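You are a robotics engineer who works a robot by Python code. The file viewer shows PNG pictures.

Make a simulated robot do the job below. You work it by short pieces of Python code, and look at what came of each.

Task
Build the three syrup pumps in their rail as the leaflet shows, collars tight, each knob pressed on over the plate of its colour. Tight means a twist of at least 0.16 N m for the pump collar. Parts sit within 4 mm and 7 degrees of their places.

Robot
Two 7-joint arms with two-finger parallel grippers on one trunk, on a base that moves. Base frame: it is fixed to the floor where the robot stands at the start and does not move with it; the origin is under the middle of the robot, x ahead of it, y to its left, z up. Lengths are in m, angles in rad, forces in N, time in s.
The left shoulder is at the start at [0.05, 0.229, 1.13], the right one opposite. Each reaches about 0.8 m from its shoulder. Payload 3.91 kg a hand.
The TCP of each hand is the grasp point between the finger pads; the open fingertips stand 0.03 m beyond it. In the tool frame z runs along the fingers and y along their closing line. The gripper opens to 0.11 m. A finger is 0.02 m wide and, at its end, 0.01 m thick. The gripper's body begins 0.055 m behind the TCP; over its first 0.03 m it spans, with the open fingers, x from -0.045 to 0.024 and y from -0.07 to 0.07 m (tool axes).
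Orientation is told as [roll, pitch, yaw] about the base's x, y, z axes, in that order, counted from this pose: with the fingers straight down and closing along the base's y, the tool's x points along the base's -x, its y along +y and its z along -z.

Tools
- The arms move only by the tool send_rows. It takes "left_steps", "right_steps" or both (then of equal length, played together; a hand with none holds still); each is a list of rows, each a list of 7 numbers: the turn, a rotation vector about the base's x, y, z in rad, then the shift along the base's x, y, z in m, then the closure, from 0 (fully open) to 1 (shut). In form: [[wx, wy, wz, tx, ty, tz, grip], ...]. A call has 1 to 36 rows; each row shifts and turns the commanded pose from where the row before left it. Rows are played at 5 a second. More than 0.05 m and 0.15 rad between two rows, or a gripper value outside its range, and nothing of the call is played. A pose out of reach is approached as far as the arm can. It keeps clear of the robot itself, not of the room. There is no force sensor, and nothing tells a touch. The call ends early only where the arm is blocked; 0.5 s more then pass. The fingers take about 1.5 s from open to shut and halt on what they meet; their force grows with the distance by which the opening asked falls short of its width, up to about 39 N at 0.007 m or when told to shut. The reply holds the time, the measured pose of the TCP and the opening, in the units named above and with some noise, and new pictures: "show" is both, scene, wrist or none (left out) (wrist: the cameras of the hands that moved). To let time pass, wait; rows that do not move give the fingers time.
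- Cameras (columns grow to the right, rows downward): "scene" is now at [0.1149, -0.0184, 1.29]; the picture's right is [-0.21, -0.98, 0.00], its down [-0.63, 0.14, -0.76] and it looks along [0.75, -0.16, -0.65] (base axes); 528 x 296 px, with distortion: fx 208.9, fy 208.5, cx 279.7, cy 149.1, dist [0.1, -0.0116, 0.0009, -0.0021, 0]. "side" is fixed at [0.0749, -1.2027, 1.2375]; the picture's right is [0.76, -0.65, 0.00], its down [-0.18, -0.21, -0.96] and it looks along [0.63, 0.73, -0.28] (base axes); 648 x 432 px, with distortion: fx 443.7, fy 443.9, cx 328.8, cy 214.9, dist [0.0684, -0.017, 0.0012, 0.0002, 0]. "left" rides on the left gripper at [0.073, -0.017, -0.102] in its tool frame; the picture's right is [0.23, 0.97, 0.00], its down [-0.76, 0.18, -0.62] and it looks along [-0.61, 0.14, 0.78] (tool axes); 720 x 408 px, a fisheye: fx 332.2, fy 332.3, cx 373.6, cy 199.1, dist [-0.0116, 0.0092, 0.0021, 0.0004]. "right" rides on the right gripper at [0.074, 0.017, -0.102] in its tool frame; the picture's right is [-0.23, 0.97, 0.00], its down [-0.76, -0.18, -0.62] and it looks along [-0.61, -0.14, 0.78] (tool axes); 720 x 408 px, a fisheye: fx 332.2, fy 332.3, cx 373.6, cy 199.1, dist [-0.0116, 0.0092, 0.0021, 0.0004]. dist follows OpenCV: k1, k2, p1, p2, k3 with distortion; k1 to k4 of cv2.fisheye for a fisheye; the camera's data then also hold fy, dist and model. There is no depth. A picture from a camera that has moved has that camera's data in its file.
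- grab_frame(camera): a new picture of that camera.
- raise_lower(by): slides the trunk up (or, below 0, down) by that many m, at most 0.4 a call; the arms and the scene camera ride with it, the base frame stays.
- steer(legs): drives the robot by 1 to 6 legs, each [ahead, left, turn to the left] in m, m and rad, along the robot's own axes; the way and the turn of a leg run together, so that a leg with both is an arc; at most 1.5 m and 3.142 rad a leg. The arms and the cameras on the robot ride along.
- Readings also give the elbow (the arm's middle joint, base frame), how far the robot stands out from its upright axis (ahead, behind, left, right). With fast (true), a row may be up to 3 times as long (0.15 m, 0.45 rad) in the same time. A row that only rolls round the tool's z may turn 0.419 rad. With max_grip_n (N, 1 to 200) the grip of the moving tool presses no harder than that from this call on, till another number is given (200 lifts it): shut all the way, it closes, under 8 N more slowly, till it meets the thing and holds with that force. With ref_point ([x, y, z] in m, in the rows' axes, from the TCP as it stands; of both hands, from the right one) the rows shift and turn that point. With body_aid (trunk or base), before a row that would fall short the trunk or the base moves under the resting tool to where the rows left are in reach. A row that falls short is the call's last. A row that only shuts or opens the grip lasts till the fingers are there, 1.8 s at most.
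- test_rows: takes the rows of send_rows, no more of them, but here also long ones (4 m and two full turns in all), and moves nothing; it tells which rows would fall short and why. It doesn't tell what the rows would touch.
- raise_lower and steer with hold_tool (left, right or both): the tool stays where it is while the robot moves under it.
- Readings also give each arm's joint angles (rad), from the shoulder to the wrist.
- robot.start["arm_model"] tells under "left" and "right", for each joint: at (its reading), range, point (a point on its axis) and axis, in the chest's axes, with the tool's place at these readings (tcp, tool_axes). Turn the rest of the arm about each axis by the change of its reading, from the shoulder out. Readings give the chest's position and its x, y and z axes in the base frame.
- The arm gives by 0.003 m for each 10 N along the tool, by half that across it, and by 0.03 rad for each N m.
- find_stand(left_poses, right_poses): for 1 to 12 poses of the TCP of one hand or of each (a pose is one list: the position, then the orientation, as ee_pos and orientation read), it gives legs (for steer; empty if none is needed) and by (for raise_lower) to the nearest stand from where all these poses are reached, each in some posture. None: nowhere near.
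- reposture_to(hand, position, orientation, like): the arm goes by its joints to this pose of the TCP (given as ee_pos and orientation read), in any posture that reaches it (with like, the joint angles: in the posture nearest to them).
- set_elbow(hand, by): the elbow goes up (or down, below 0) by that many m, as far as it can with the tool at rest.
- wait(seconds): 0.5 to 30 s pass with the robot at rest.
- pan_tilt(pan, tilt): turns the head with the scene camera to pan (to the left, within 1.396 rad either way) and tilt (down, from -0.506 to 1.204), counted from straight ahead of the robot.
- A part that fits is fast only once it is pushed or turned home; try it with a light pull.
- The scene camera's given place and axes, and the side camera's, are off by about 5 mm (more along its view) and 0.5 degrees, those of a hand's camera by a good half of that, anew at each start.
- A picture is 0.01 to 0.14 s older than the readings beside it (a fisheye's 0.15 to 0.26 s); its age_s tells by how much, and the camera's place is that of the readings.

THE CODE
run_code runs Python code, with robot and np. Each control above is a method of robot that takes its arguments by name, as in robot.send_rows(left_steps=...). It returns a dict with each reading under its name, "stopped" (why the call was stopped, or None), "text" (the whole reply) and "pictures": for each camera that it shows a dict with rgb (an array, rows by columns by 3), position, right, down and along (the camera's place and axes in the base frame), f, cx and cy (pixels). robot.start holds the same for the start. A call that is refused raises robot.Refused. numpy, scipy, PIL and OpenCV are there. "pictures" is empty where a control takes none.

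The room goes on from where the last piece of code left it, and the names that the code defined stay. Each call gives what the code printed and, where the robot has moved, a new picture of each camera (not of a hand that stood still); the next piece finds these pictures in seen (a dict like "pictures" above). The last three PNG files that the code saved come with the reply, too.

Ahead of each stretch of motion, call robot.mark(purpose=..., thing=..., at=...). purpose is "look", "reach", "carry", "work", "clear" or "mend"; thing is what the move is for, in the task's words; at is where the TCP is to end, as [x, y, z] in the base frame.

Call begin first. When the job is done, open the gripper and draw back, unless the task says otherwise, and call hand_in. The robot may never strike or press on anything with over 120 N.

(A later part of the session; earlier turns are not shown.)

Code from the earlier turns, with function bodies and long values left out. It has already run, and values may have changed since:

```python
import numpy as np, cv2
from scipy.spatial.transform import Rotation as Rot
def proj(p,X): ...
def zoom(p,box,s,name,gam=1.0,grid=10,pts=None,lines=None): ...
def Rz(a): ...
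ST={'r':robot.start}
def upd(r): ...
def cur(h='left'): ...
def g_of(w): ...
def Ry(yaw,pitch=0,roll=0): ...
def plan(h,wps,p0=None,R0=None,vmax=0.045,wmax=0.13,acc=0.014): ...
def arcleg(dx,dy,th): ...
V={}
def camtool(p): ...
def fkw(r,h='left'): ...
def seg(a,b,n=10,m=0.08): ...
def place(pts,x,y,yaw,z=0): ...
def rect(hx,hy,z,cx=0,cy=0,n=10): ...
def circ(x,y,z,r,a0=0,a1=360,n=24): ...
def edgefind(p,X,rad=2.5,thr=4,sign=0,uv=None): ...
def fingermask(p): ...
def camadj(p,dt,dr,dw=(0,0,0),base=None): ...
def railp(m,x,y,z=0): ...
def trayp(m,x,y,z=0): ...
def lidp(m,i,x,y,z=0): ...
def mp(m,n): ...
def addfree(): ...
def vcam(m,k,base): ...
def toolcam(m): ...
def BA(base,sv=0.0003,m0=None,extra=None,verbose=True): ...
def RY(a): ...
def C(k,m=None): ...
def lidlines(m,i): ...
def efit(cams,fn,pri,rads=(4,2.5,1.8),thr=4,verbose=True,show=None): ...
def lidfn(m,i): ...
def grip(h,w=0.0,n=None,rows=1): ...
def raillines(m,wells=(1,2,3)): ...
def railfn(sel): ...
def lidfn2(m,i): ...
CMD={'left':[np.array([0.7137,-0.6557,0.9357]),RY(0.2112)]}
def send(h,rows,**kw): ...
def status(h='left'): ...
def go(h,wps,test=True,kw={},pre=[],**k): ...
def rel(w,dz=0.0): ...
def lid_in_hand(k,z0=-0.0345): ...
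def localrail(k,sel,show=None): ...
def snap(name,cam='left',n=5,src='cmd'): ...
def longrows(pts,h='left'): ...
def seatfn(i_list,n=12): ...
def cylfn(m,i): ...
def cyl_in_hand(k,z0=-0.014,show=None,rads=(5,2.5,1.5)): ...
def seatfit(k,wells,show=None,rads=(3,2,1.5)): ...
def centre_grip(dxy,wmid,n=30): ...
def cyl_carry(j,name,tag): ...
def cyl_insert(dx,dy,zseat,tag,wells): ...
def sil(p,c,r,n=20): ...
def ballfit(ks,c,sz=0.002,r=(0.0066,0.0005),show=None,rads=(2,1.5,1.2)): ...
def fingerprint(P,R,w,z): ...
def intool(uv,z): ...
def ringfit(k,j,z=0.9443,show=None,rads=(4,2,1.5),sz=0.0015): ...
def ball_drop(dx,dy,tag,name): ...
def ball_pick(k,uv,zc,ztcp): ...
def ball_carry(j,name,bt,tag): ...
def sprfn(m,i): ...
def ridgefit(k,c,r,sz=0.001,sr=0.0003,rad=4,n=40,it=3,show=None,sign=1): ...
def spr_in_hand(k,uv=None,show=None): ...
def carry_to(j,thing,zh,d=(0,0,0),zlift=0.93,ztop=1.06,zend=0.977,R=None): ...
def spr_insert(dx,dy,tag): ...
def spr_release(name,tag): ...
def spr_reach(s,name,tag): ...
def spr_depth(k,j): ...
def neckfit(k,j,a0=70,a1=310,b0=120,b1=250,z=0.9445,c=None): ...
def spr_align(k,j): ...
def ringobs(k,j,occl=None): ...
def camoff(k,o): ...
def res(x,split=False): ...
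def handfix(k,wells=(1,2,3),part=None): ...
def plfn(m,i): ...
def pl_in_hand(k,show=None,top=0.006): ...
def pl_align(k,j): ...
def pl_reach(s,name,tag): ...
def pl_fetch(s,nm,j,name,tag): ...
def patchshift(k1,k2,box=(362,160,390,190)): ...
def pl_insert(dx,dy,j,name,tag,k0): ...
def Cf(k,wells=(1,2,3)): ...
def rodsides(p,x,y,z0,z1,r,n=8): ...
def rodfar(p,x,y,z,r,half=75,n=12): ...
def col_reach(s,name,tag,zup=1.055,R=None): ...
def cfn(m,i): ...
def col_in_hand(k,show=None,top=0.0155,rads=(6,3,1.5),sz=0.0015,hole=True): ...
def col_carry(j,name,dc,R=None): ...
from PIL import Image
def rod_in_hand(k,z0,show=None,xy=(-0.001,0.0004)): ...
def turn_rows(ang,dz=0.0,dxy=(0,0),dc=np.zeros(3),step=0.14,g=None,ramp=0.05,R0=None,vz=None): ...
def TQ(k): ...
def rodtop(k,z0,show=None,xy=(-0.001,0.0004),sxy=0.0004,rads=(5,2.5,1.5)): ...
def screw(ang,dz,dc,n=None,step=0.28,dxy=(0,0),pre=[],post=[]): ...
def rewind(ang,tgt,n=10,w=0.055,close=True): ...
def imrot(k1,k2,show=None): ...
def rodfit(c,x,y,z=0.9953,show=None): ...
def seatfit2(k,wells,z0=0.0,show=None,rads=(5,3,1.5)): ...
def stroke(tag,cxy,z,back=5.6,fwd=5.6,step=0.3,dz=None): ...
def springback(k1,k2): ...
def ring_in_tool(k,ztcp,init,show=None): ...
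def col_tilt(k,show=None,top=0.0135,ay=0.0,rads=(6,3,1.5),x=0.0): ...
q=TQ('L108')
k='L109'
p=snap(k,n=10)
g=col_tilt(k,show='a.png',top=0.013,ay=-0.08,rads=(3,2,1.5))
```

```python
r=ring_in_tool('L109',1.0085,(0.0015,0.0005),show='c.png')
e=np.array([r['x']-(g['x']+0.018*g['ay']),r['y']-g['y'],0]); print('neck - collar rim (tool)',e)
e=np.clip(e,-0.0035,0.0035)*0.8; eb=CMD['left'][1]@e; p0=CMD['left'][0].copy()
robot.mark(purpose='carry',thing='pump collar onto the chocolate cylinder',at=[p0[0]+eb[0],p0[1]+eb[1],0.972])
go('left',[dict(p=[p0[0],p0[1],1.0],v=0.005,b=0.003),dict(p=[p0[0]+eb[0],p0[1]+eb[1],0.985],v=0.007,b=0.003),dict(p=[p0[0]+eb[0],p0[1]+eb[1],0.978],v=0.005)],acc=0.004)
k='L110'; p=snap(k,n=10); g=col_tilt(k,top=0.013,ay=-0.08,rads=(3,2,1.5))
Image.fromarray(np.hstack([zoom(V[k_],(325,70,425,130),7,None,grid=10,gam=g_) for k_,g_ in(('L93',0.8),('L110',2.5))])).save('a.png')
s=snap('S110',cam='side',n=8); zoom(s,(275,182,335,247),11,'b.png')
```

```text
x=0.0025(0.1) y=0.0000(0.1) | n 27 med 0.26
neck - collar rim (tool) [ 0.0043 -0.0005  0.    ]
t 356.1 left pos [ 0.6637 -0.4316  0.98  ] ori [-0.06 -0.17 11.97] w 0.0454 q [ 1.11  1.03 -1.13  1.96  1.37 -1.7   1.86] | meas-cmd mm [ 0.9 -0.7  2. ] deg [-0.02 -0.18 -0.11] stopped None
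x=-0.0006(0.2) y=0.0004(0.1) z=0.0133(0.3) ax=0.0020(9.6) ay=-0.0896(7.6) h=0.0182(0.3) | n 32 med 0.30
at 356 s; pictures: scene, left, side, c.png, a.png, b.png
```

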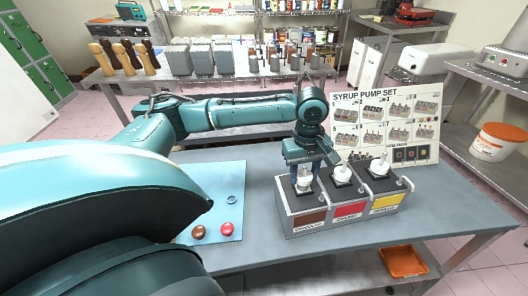

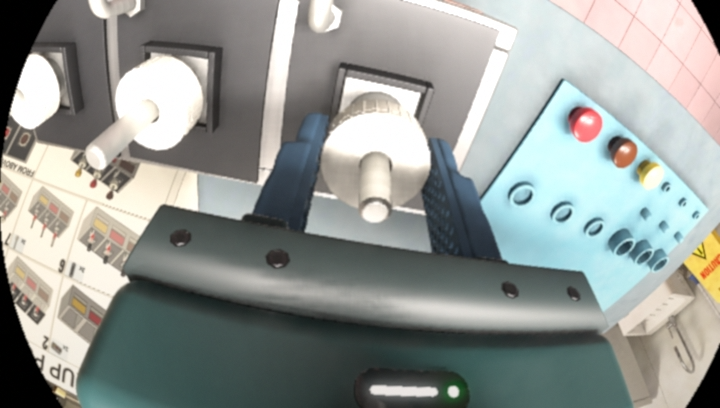

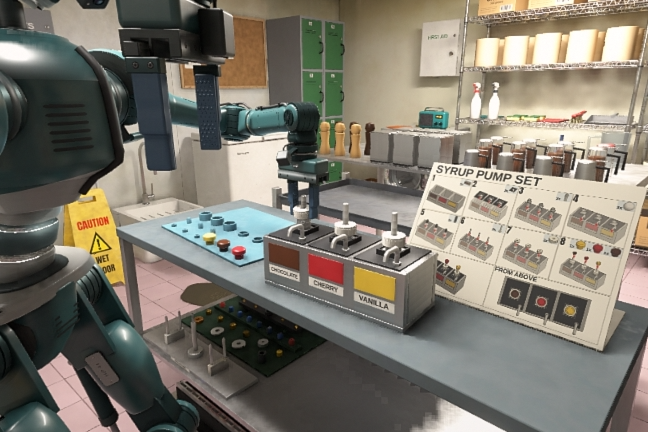

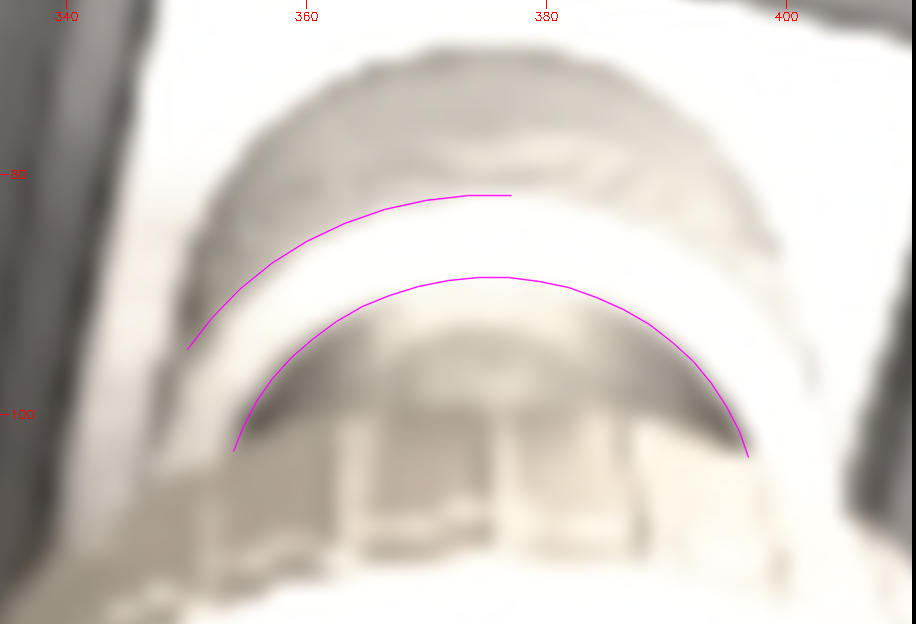

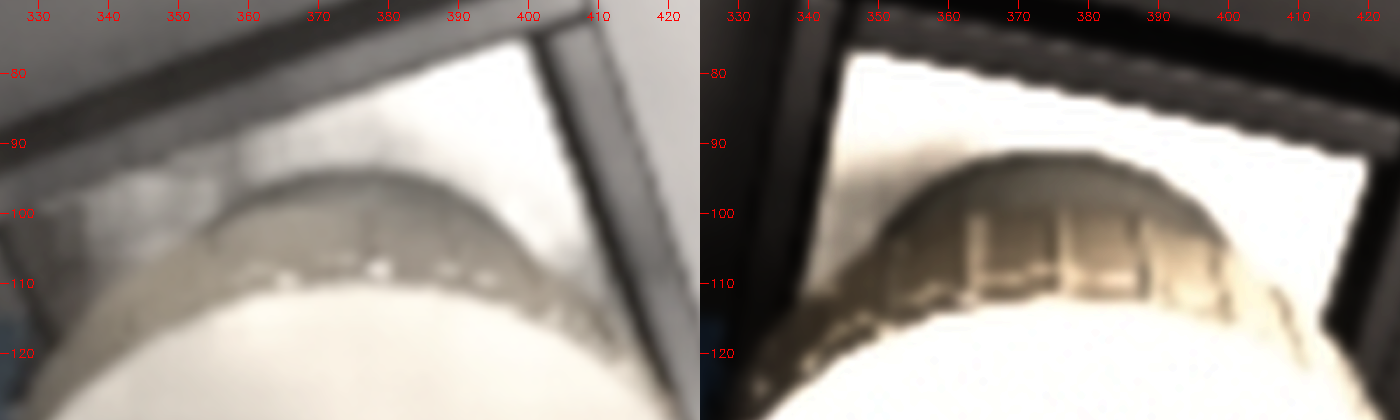

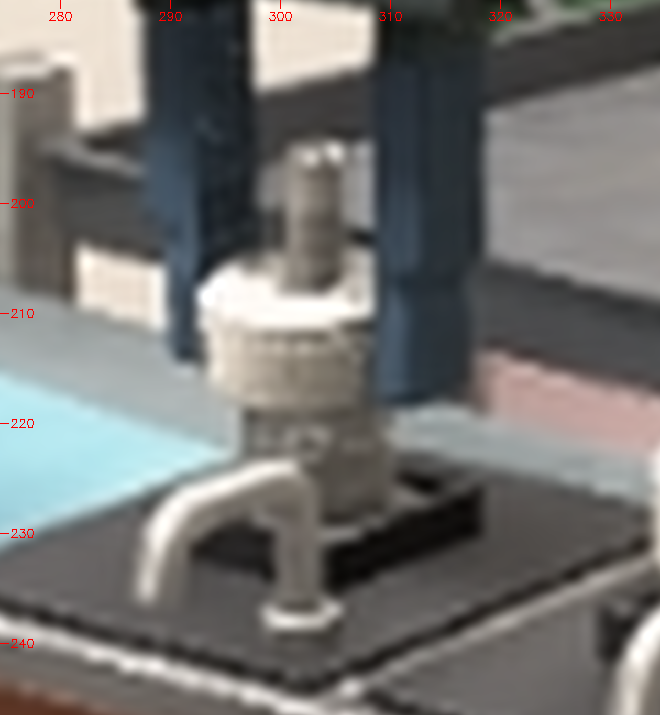

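```python
send('left',[[0,0,0,-0.001,-0.0002,-0.002,1.0],[0,0,0,0,0,-0.0025,1.0],[0,0,0,0,0,-0.0025,1.0],[0,0,0,0,0,-0.002,1.0]],max_grip_n=10)
p=snap('L111'); g=col_tilt('L111',top=0.0125,ay=0.0,rads=(4,2,1.5),show='c.png'); gr=rodtop('L111',-0.0235,xy=(g['x'],g['y']),show='a.png'); print('rod above collar',g['z']-gr['z'])
s=snap('S111',cam='side',n=8); Image.fromarray(np.hstack([zoom(V[k_],(275,182,335,247),10,None) for k_ in('S110','S111')])).save('b.png')
assert abs(g['ay'])<0.04 and g['z']-gr['z']>0.0345
robot.mark(purpose='work',thing='pump collar on the chocolate cylinder: screw it tight',at=[0.663,-0.431,0.965])
screw(-4.62,-0.0018,np.array([0.0008,0.0003,0]),step=0.3)
p=snap('L112'); s=snap('S112',cam='side',n=8)
Image.fromarray(np.hstack([zoom(V[k_],(305,80,445,260),5,None,grid=20) for k_ in ['L111','L112']])).save('a.png')
Image.fromarray(np.hstack([zoom(V[k_],(275,182,335,247),8,None) for k_ in('S110','S111','S112')])).save('b.png'); print(CMD['left'][0])
```

```text
t 357.1 left pos [ 0.6635 -0.4297  0.9736] ori [-0.11 -0.17 11.97] w 0.0454 q [ 1.1   1.03 -1.13  1.96  1.36 -1.68  1.86] | meas-cmd mm [1.7 1.4 4.6] deg [-0.08 -0.19 -0.11] stopped None
x=0.0009(0.2) y=0.0004(0.1) z=0.0110(0.4) ax=0.0075(9.5) ay=-0.0488(8.4) h=0.0184(0.3) | n 33 med 0.29
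L111 rod top in tool [ 0.0003 -0.0003 -0.024 ] px [374.56 224.3 ] -> TCP z 0.9715
rod above collar 0.034952941099210245
Traceback (most recent call last):
  File "code120", line 4, in <module>
    assert abs(g['ay'])<0.04 and g['z']-gr['z']>0.0345
           ^^^^^^^^^^^^^^^^^^^^^^^^^^^^^^^^^^^^^^^^^^^
AssertionError
at 357 s; pictures: scene, left, side, c.png, a.png, b.png
```

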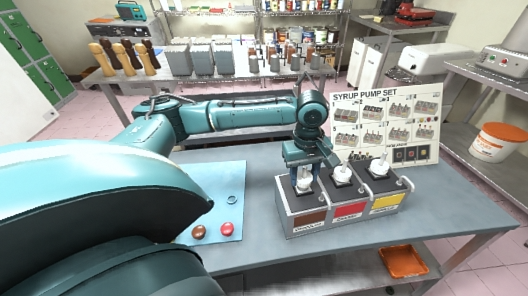

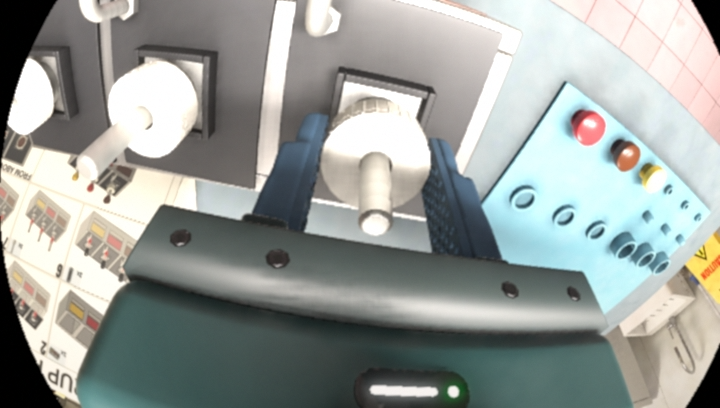

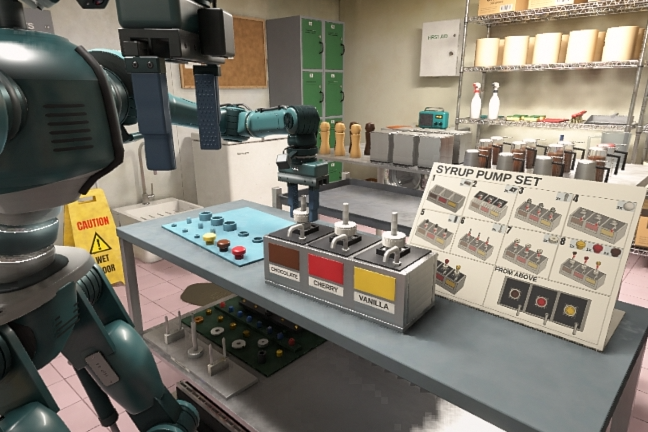

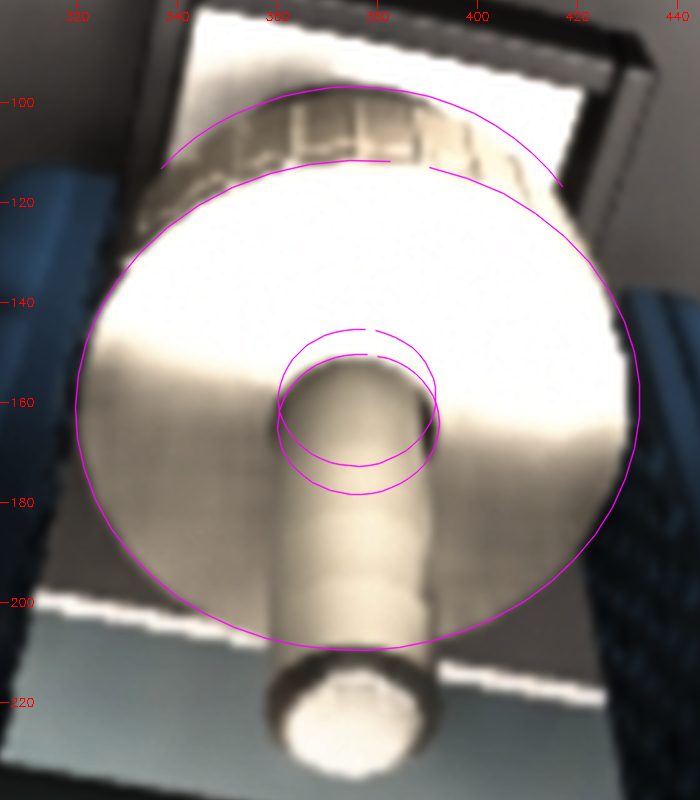

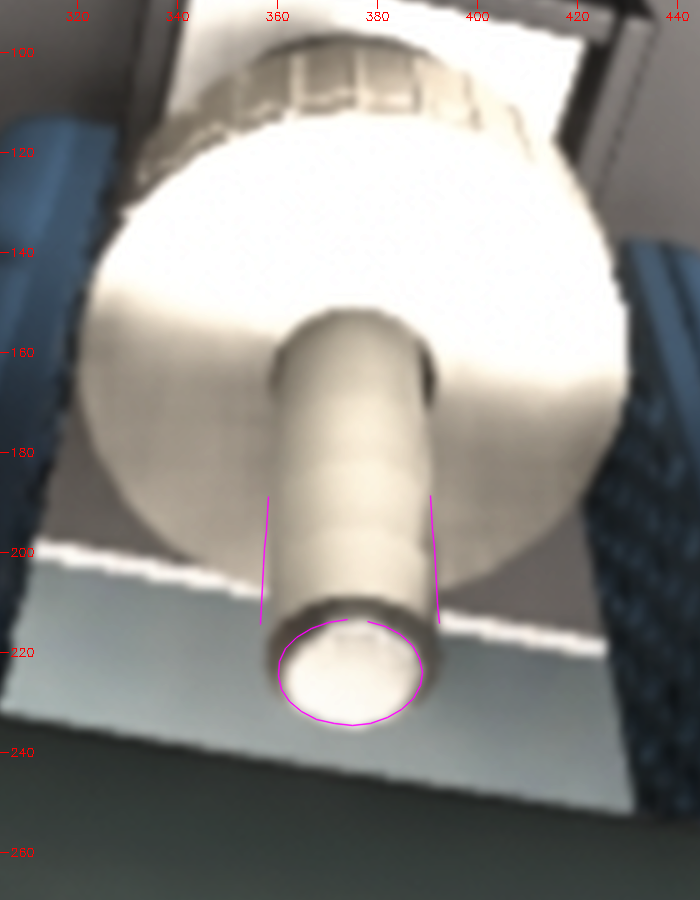

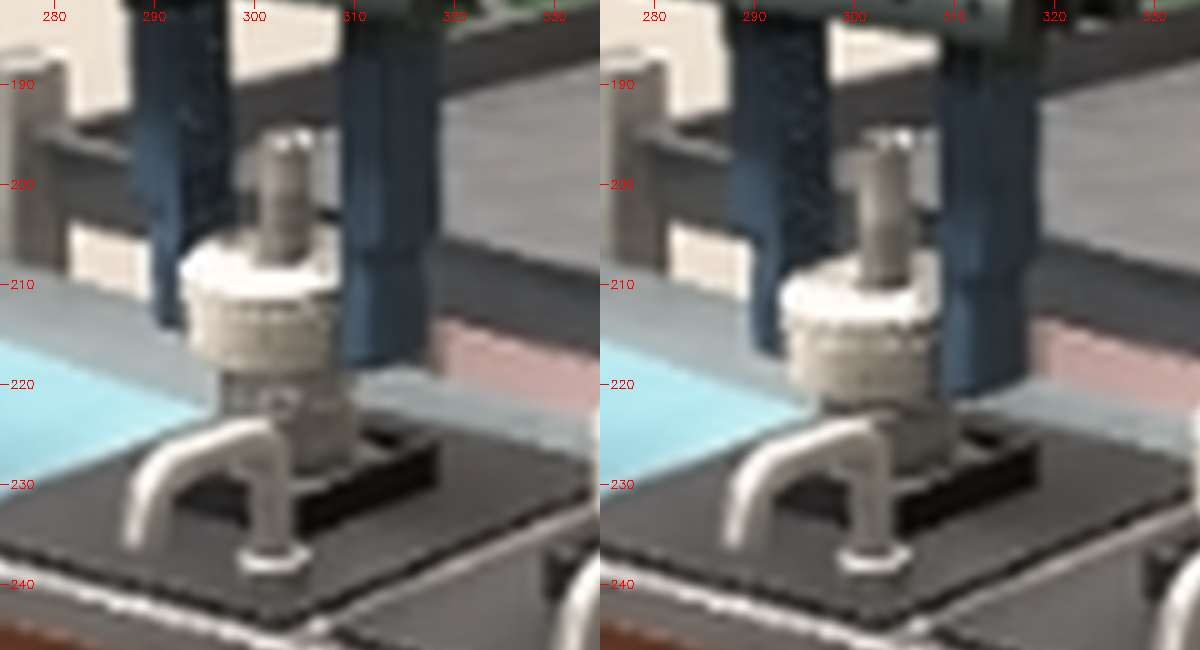

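```python
send('left',[[0,0,0,0.0006,0.0002,-0.0012,1.0],[0,0,0,0.0006,0.0002,-0.0012,1.0]])
p=snap('L112'); g=col_tilt('L112',top=0.0125,ay=0.0,rads=(4,2,1.5),show='c.png'); gr=rodtop('L112',-0.0245,xy=(g['x'],g['y'])); print('rod above collar',g['z']-gr['z'])
s=snap('S112',cam='side',n=8); Image.fromarray(np.hstack([zoom(V[k_],(275,182,335,247),10,None) for k_ in('S111','S112')])).save('b.png')
Image.fromarray(np.hstack([zoom(V[k_],(305,80,445,260),3.4,None,grid=20,gam=1.4) for k_ in ['L94','L111','L112']])).save('a.png')
```

```text
t 358.1 left pos [ 0.6637 -0.4295  0.9716] ori [-0.17 -0.11 12.2 ] w 0.0454 q [ 1.09  1.03 -1.13  1.96  1.35 -1.67  1.86] | meas-cmd mm [0.7 1.2 5. ] deg [-0.14 -0.15  0.11] stopped None
x=-0.0004(0.3) y=0.0004(0.1) z=0.0117(0.4) ax=0.0096(10.9) ay=0.0120(9.6) h=0.0184(0.3) | n 30 med 0.31
L112 rod top in tool [-0.0007 -0.0003 -0.0258] px [373.86 230.28] -> TCP z 0.9697
rod above collar 0.03752649143168417
at 358 s; pictures: scene, side, c.png, b.png, a.png
```

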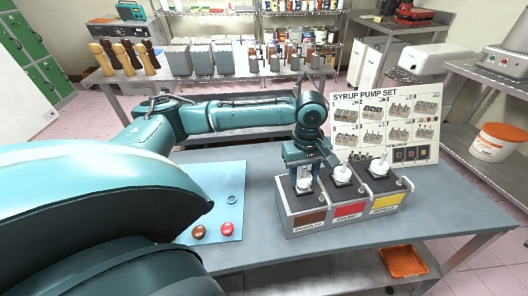

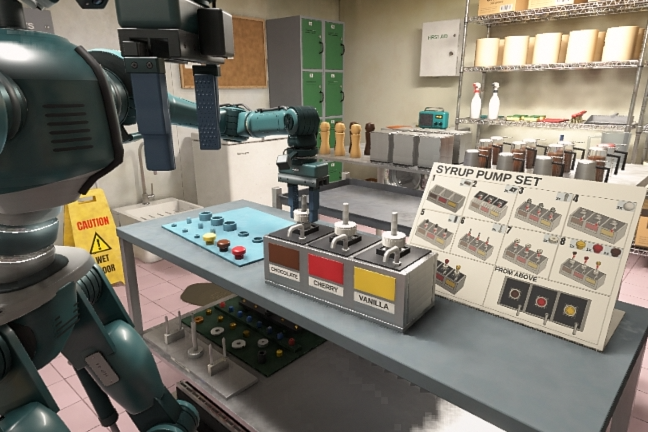

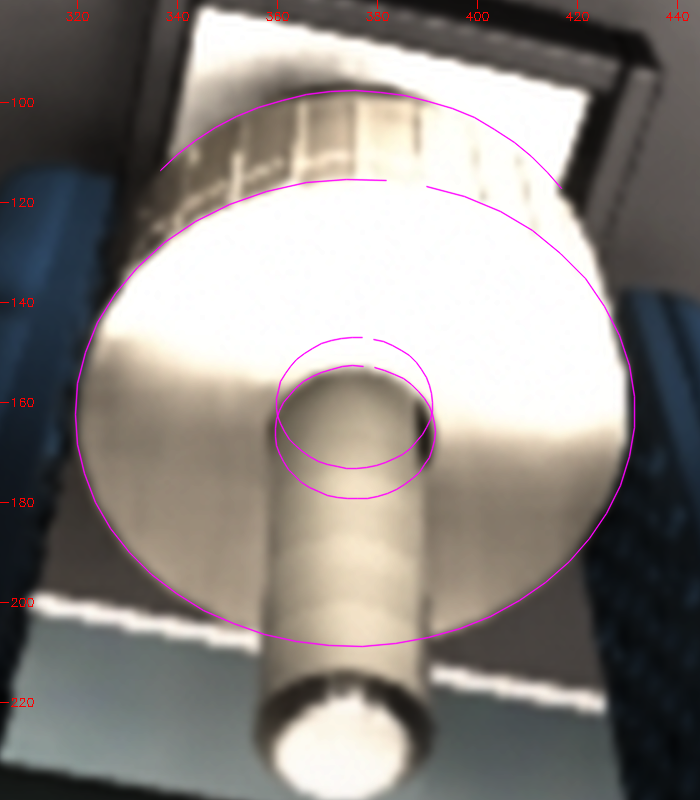

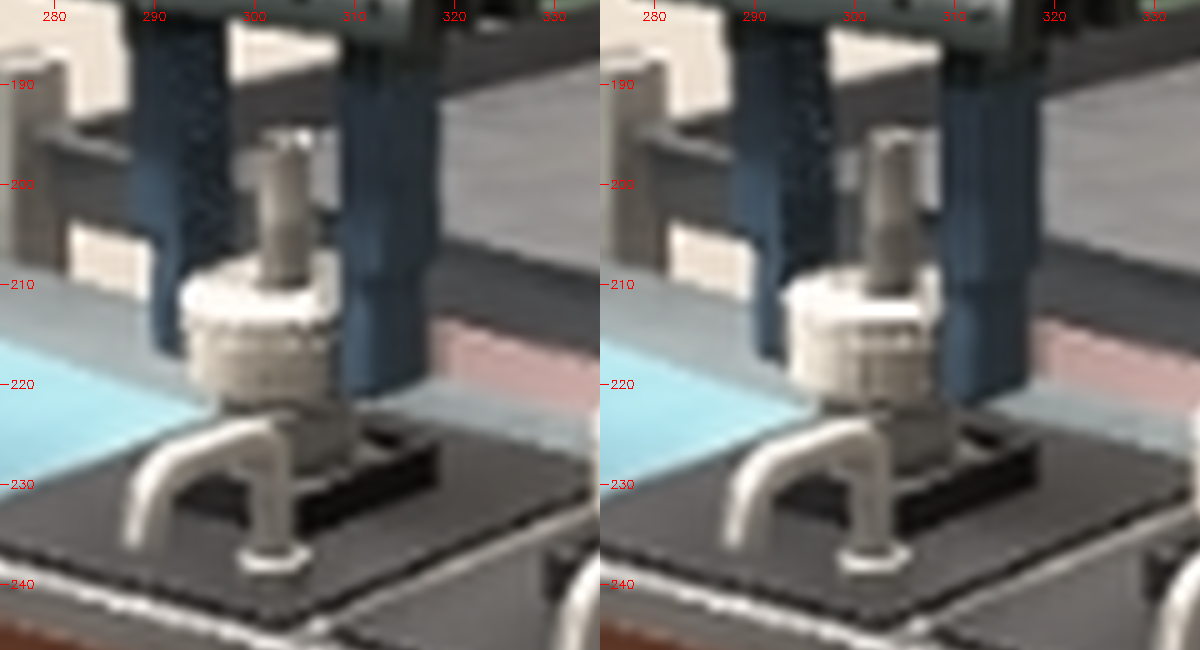

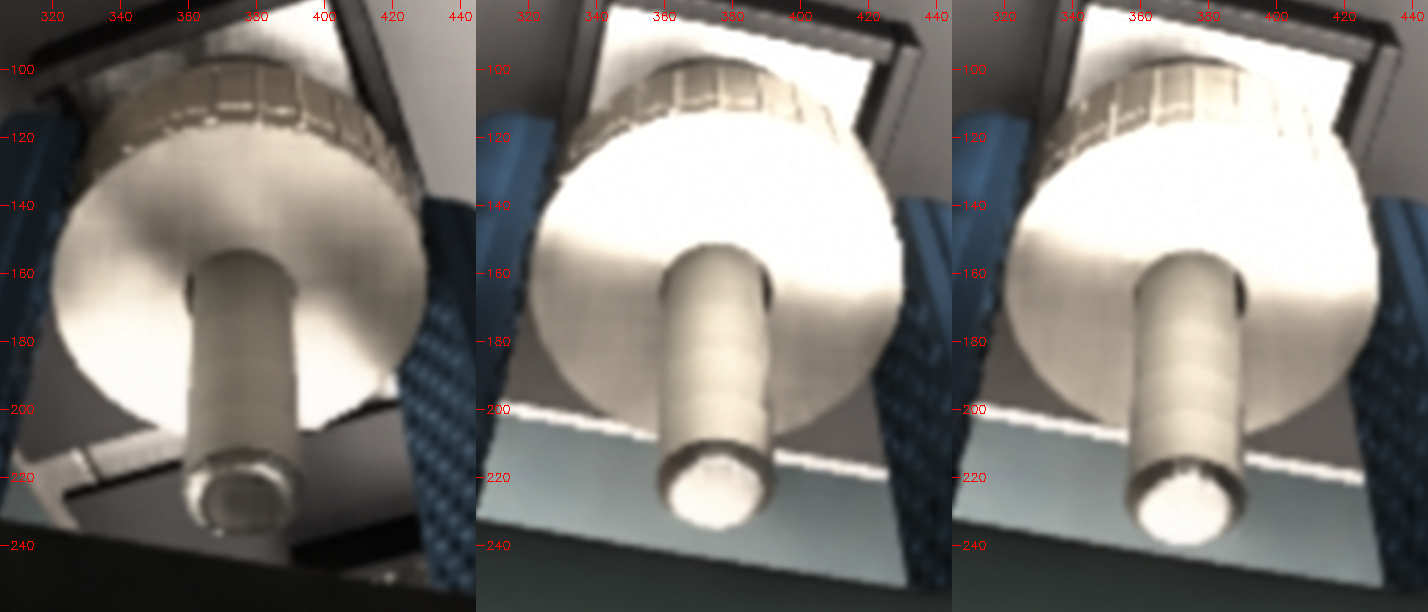

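```python
robot.mark(purpose='work',thing='pump collar on the chocolate cylinder: screw it tight',at=[0.663,-0.431,0.965])
screw(-4.62,-0.0003,np.array([0.0006,0.0003,0]),step=0.3)
p=snap('L113'); s=snap('S113',cam='side',n=8)
Image.fromarray(np.hstack([zoom(V[k_],(305,80,445,260),3.4,None,grid=20) for k_ in ['L112','L113','L95']])).save('a.png')
Image.fromarray(np.hstack([zoom(V[k_],(275,182,335,247),10,None) for k_ in('S112','S113')])).save('b.png'); print(CMD['left'][0], CMD['left'][0]+CMD['left'][1]@np.array([0.0006,0.0003,0]))
```

```text
t 362.1 left pos [ 0.6629 -0.4301  0.971 ] ori [  0.06  -0.17 107.43] w 0.0454 q [ 1.25  1.06 -1.34  1.96  1.41 -1.58 -2.74] | meas-cmd mm [ 0.4 -0.3  4.7] deg [0.15 0.11 0.05] stopped None
[ 0.6625 -0.4298  0.9663] [ 0.6623 -0.4305  0.9663]
at 362 s; pictures: scene, left, side, a.png, b.png
```

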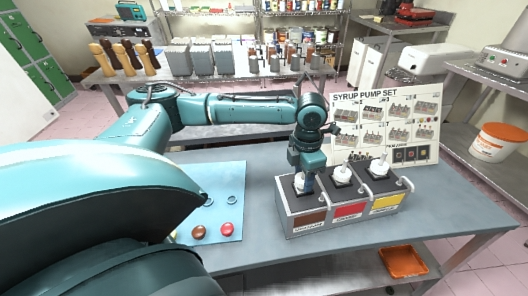

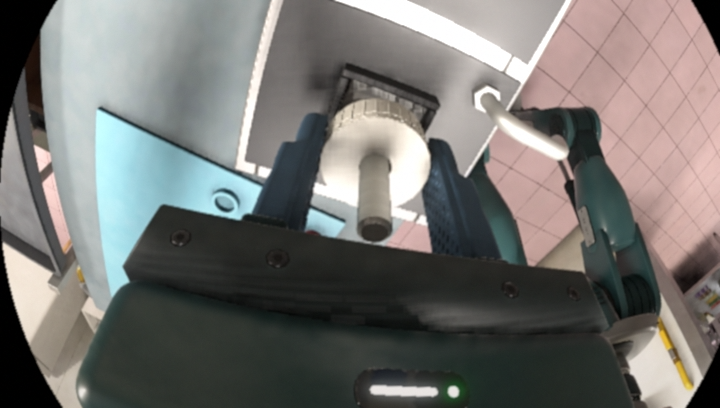

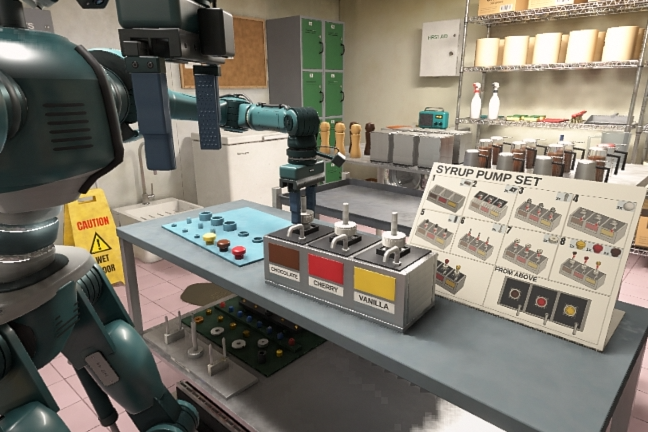

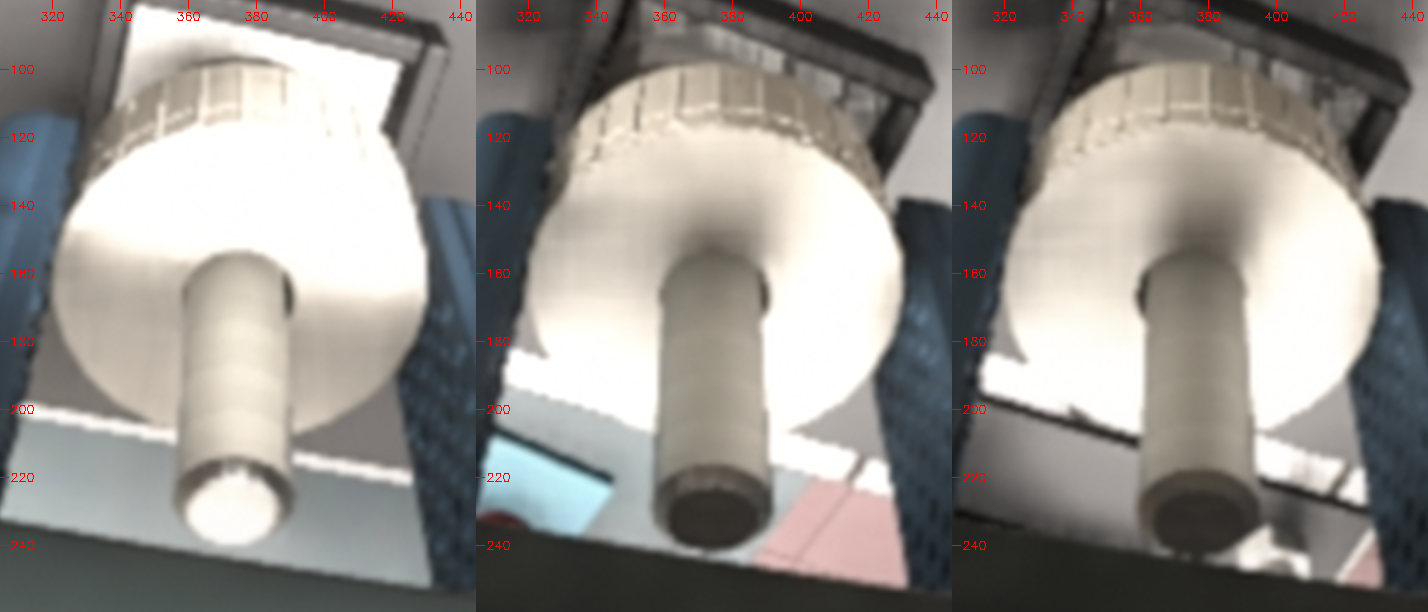

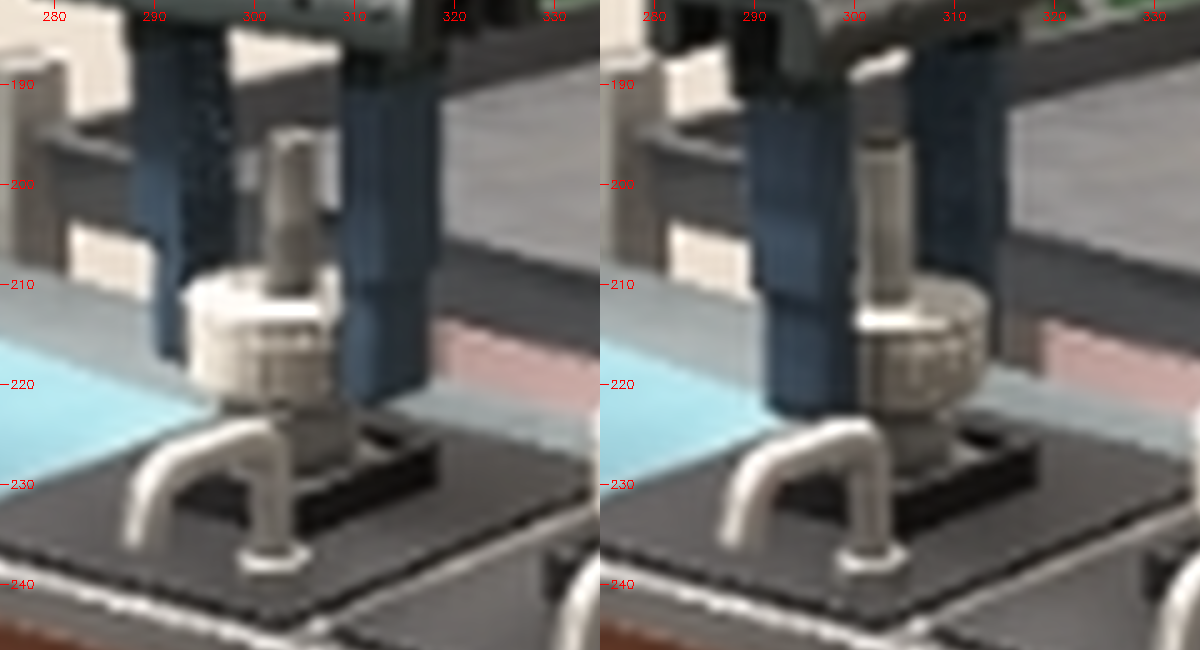

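```python
cx=stroke('L114',(0.6624,-0.4304),0.9695,back=5.55,fwd=5.6)
p=snap('L115'); s=snap('S115',cam='side',n=8)
cx=stroke('L116',cx,0.9672)
p=snap('L117'); s=snap('S117',cam='side',n=8)
Image.fromarray(np.hstack([zoom(V[k],(305,80,445,260),3.4,None,grid=20) for k in ['L113','L115','L117']])).save('a.png')
Image.fromarray(np.hstack([zoom(V[k],(275,182,335,247),8,None,grid=10) for k in ['S113','S115','S117']])).save('b.png')
print(cx)
```

```text
t 366.1 left pos [ 0.6631 -0.4293  0.9722] ori [ 0.29 -0.17 65.78] w 0.0547 q [ 1.04  1.02 -1.08  1.96  1.33 -1.7   2.79] | meas-cmd mm [0.7 1.1 2.7] deg [0.27 0.19 0.4 ] stopped None
collar top in tool [-0.0007  0.0007  0.0141] ri 0.0064
shift [0. 0. 0.]
t 367.0 left pos [ 0.663  -0.4294  0.9721] ori [-0.17 -0.23 65.6 ] w 0.0456 q [ 1.07  1.02 -1.11  1.96  1.34 -1.69  2.79] | meas-cmd mm [0.6 1.  2.6] deg [ 0.14 -0.25  0.23] stopped None
t 372.5 left pos [ 0.6631 -0.429   0.9695] ori [ -0.34  -0.11 104.68] w 0.0454 q [ 1.26  1.06 -1.35  1.96  1.4  -1.58 -2.79] | meas-cmd mm [0.7 1.4 2.7] deg [ 0.2  -0.3   0.16] stopped None
t 377.1 left pos [ 0.6631 -0.4294  0.9696] ori [-0.06 -0.29 65.43] w 0.0546 q [ 1.04  1.02 -1.08  1.96  1.32 -1.7   2.78] | meas-cmd mm [0.7 1.  2.4] deg [ 0.24 -0.17  0.06] stopped None
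collar top in tool [-0.0009  0.0004  0.015 ] ri 0.0064
shift [0. 0. 0.]
t 378.3 left pos [ 0.6632 -0.4294  0.9695] ori [-0.06 -0.29 65.43] w 0.0451 q [ 1.04  1.02 -1.08  1.96  1.32 -1.7   2.78] | meas-cmd mm [0.8 1.  2.3] deg [ 0.24 -0.17  0.06] stopped None
t 383.7 left pos [ 0.6638 -0.4307  0.9672] ori [ -0.23  -0.23 104.85] w 0.0451 q [ 1.24  1.05 -1.34  1.95  1.39 -1.58 -2.79] | meas-cmd mm [ 1.4 -0.3  2.7] deg [ 0.28 -0.16  0.33] stopped None
[ 0.6624 -0.4304]
at 384 s; pictures: scene, side, a.png, b.png
```

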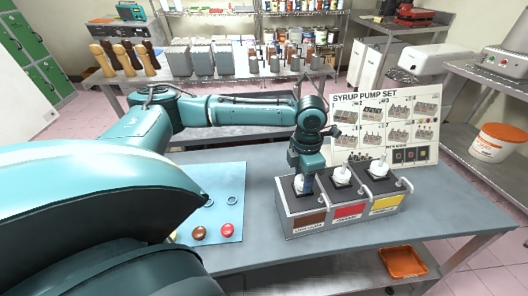

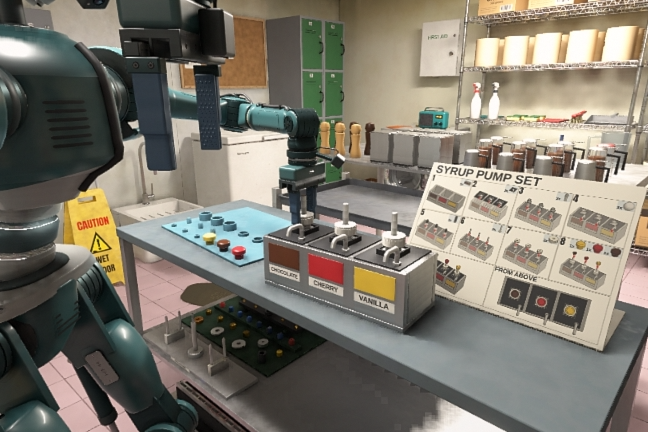

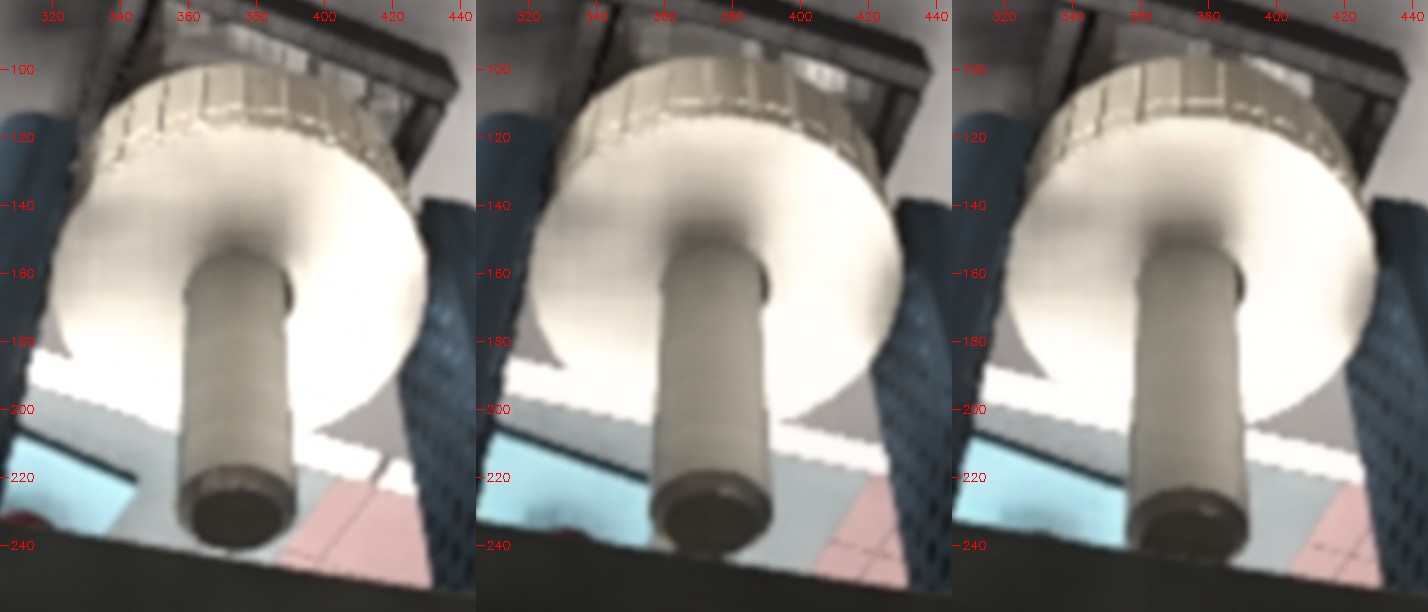

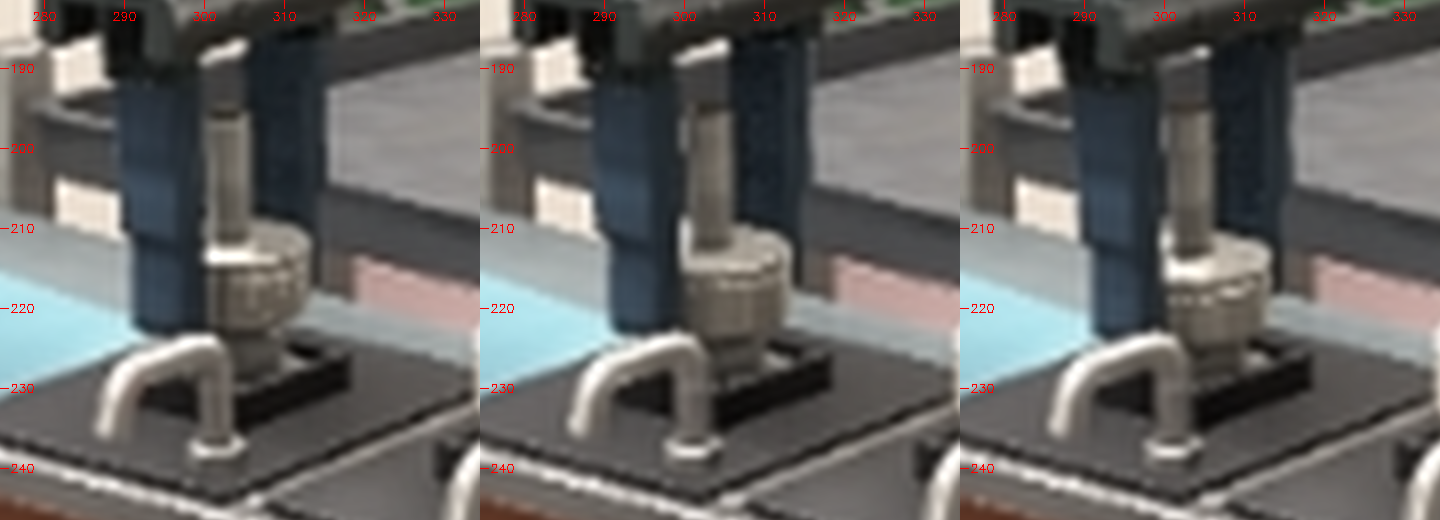

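```python
cx=stroke('L118',cx,0.9645,back=5.5,fwd=3.6,step=0.22,dz=-0.0012)
p=snap('L119'); s=snap('S119',cam='side',n=8)
Image.fromarray(np.hstack([zoom(V[k],(305,80,445,260),5,None,grid=20,gam=1.5) for k in ['L118','L119']])).save('a.png')
Image.fromarray(np.hstack([zoom(V[k],(275,182,335,247),8,None,grid=10) for k in ['S115','S117','S119']])).save('b.png')
```

```text
t 388.4 left pos [ 0.6633 -0.4308  0.9668] ori [-0.17 -0.17 59.93] w 0.0550 q [ 1.04  1.02 -1.09  1.96  1.32 -1.69  2.69] | meas-cmd mm [ 0.9 -0.4  2.3] deg [ 0.06 -0.24  0.29] stopped None
collar top in tool [-0.0018  0.      0.0162] ri 0.0064
shift [0. 0. 0.]
t 389.6 left pos [ 0.6636 -0.4309  0.9668] ori [-0.11 -0.17 59.93] w 0.0450 q [ 1.04  1.02 -1.09  1.96  1.32 -1.69  2.69] | meas-cmd mm [ 1.2 -0.5  2.3] deg [ 0.09 -0.19  0.29] stopped None
t 393.8 left pos [ 0.6629 -0.4312  0.9667] ori [   0.     -0.11 -146.33] w 0.0435 q [ 1.2   1.05 -1.28  1.95  1.39 -1.6  -0.9 ] | meas-cmd mm [ 0.5 -0.8  3.4] deg [-0.06  0.1   0.29] stopped None
at 394 s; pictures: scene, left, side, a.png, b.png
```

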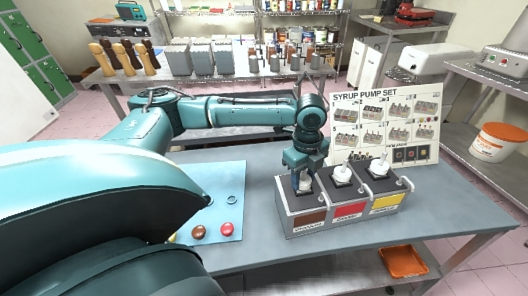

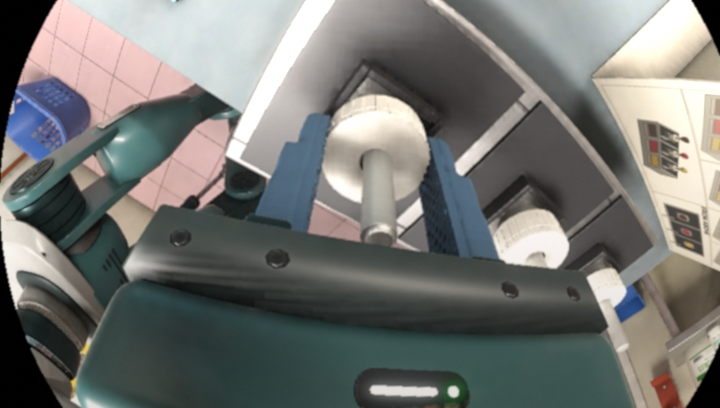

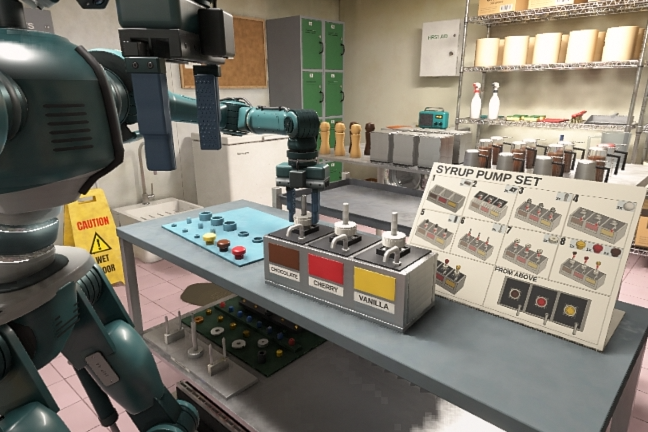

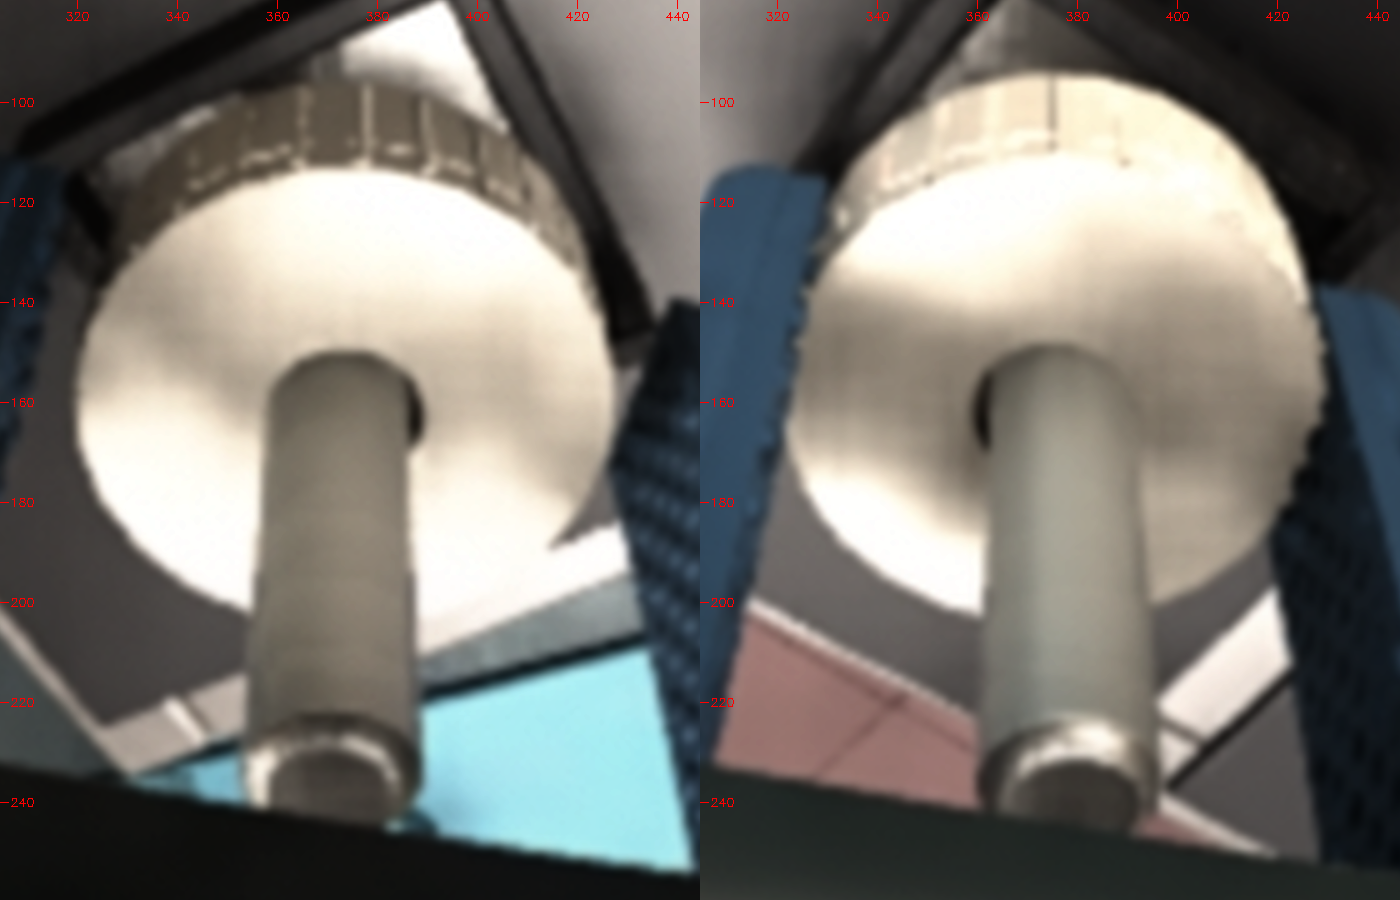

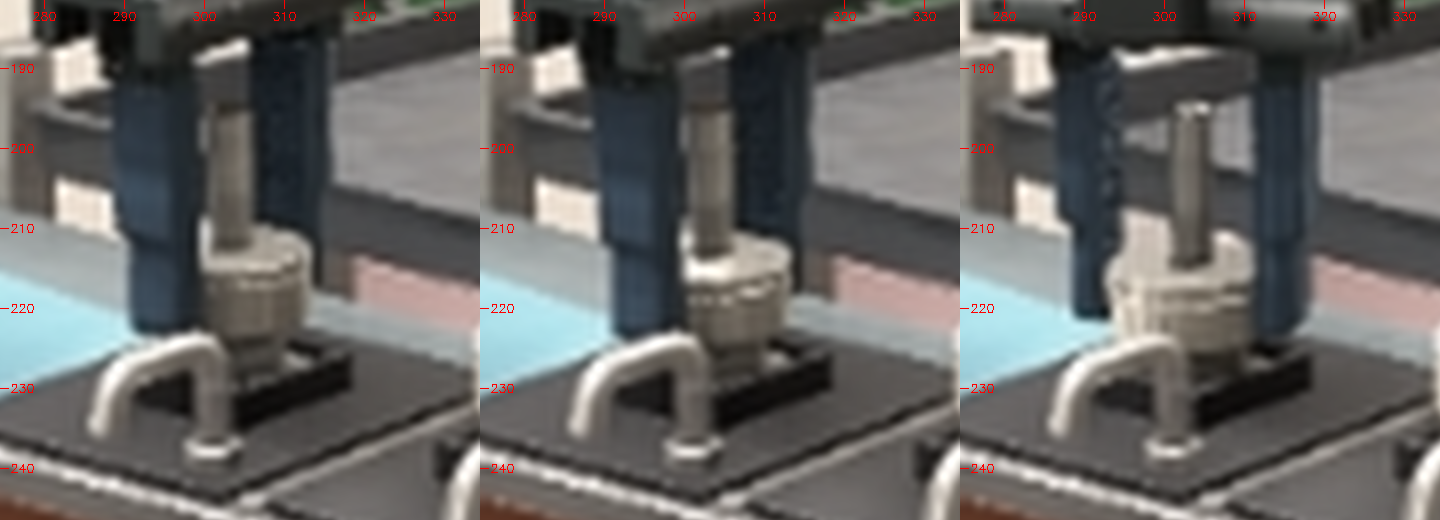

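```python
screw(-0.4,0.0,np.zeros(3),step=0.12)
p=snap('L120'); r0=ST['r']
print(r0['left_width'])
assert r0['left_width']>0.044 or np.degrees(Rot.from_matrix(cur('left')[1]@CMD['left'][1].T).as_rotvec())[2]>0.45
robot.mark(purpose='clear',thing='pump collar on the chocolate cylinder',at=[0.6624,-0.4304,1.05])
send('left',[[0,0,0,0,0,0,g_of(0.056)]])
p=snap('L121'); rv=springback('L120','L121')
s=snap('S121',cam='side',n=12); zoom(s,(255,180,450,290),6.5,'a.png')
```

```text
t 395.0 left pos [ 0.6626 -0.4311  0.9668] ori [  -0.06   -0.11 -169.19] w 0.0455 q [ 1.2   1.05 -1.29  1.95  1.39 -1.6  -1.3 ] | meas-cmd mm [ 0.2 -0.7  3.5] deg [0.04 0.12 0.34] stopped None
0.0455
t 395.9 left pos [ 0.6635 -0.4287  0.9651] ori [  -0.06   -0.11 -169.19] w 0.0556 q [ 1.2   1.05 -1.29  1.96  1.39 -1.6  -1.3 ] | meas-cmd mm [1.1 1.7 1.8] deg [0.04 0.12 0.34] stopped None
L120 L121 turn deg [ 0.02 -0.03 -1.45] n 56 res 0.0013 -> about 0.84 N m
at 396 s; pictures: scene, left, side, a.png
```

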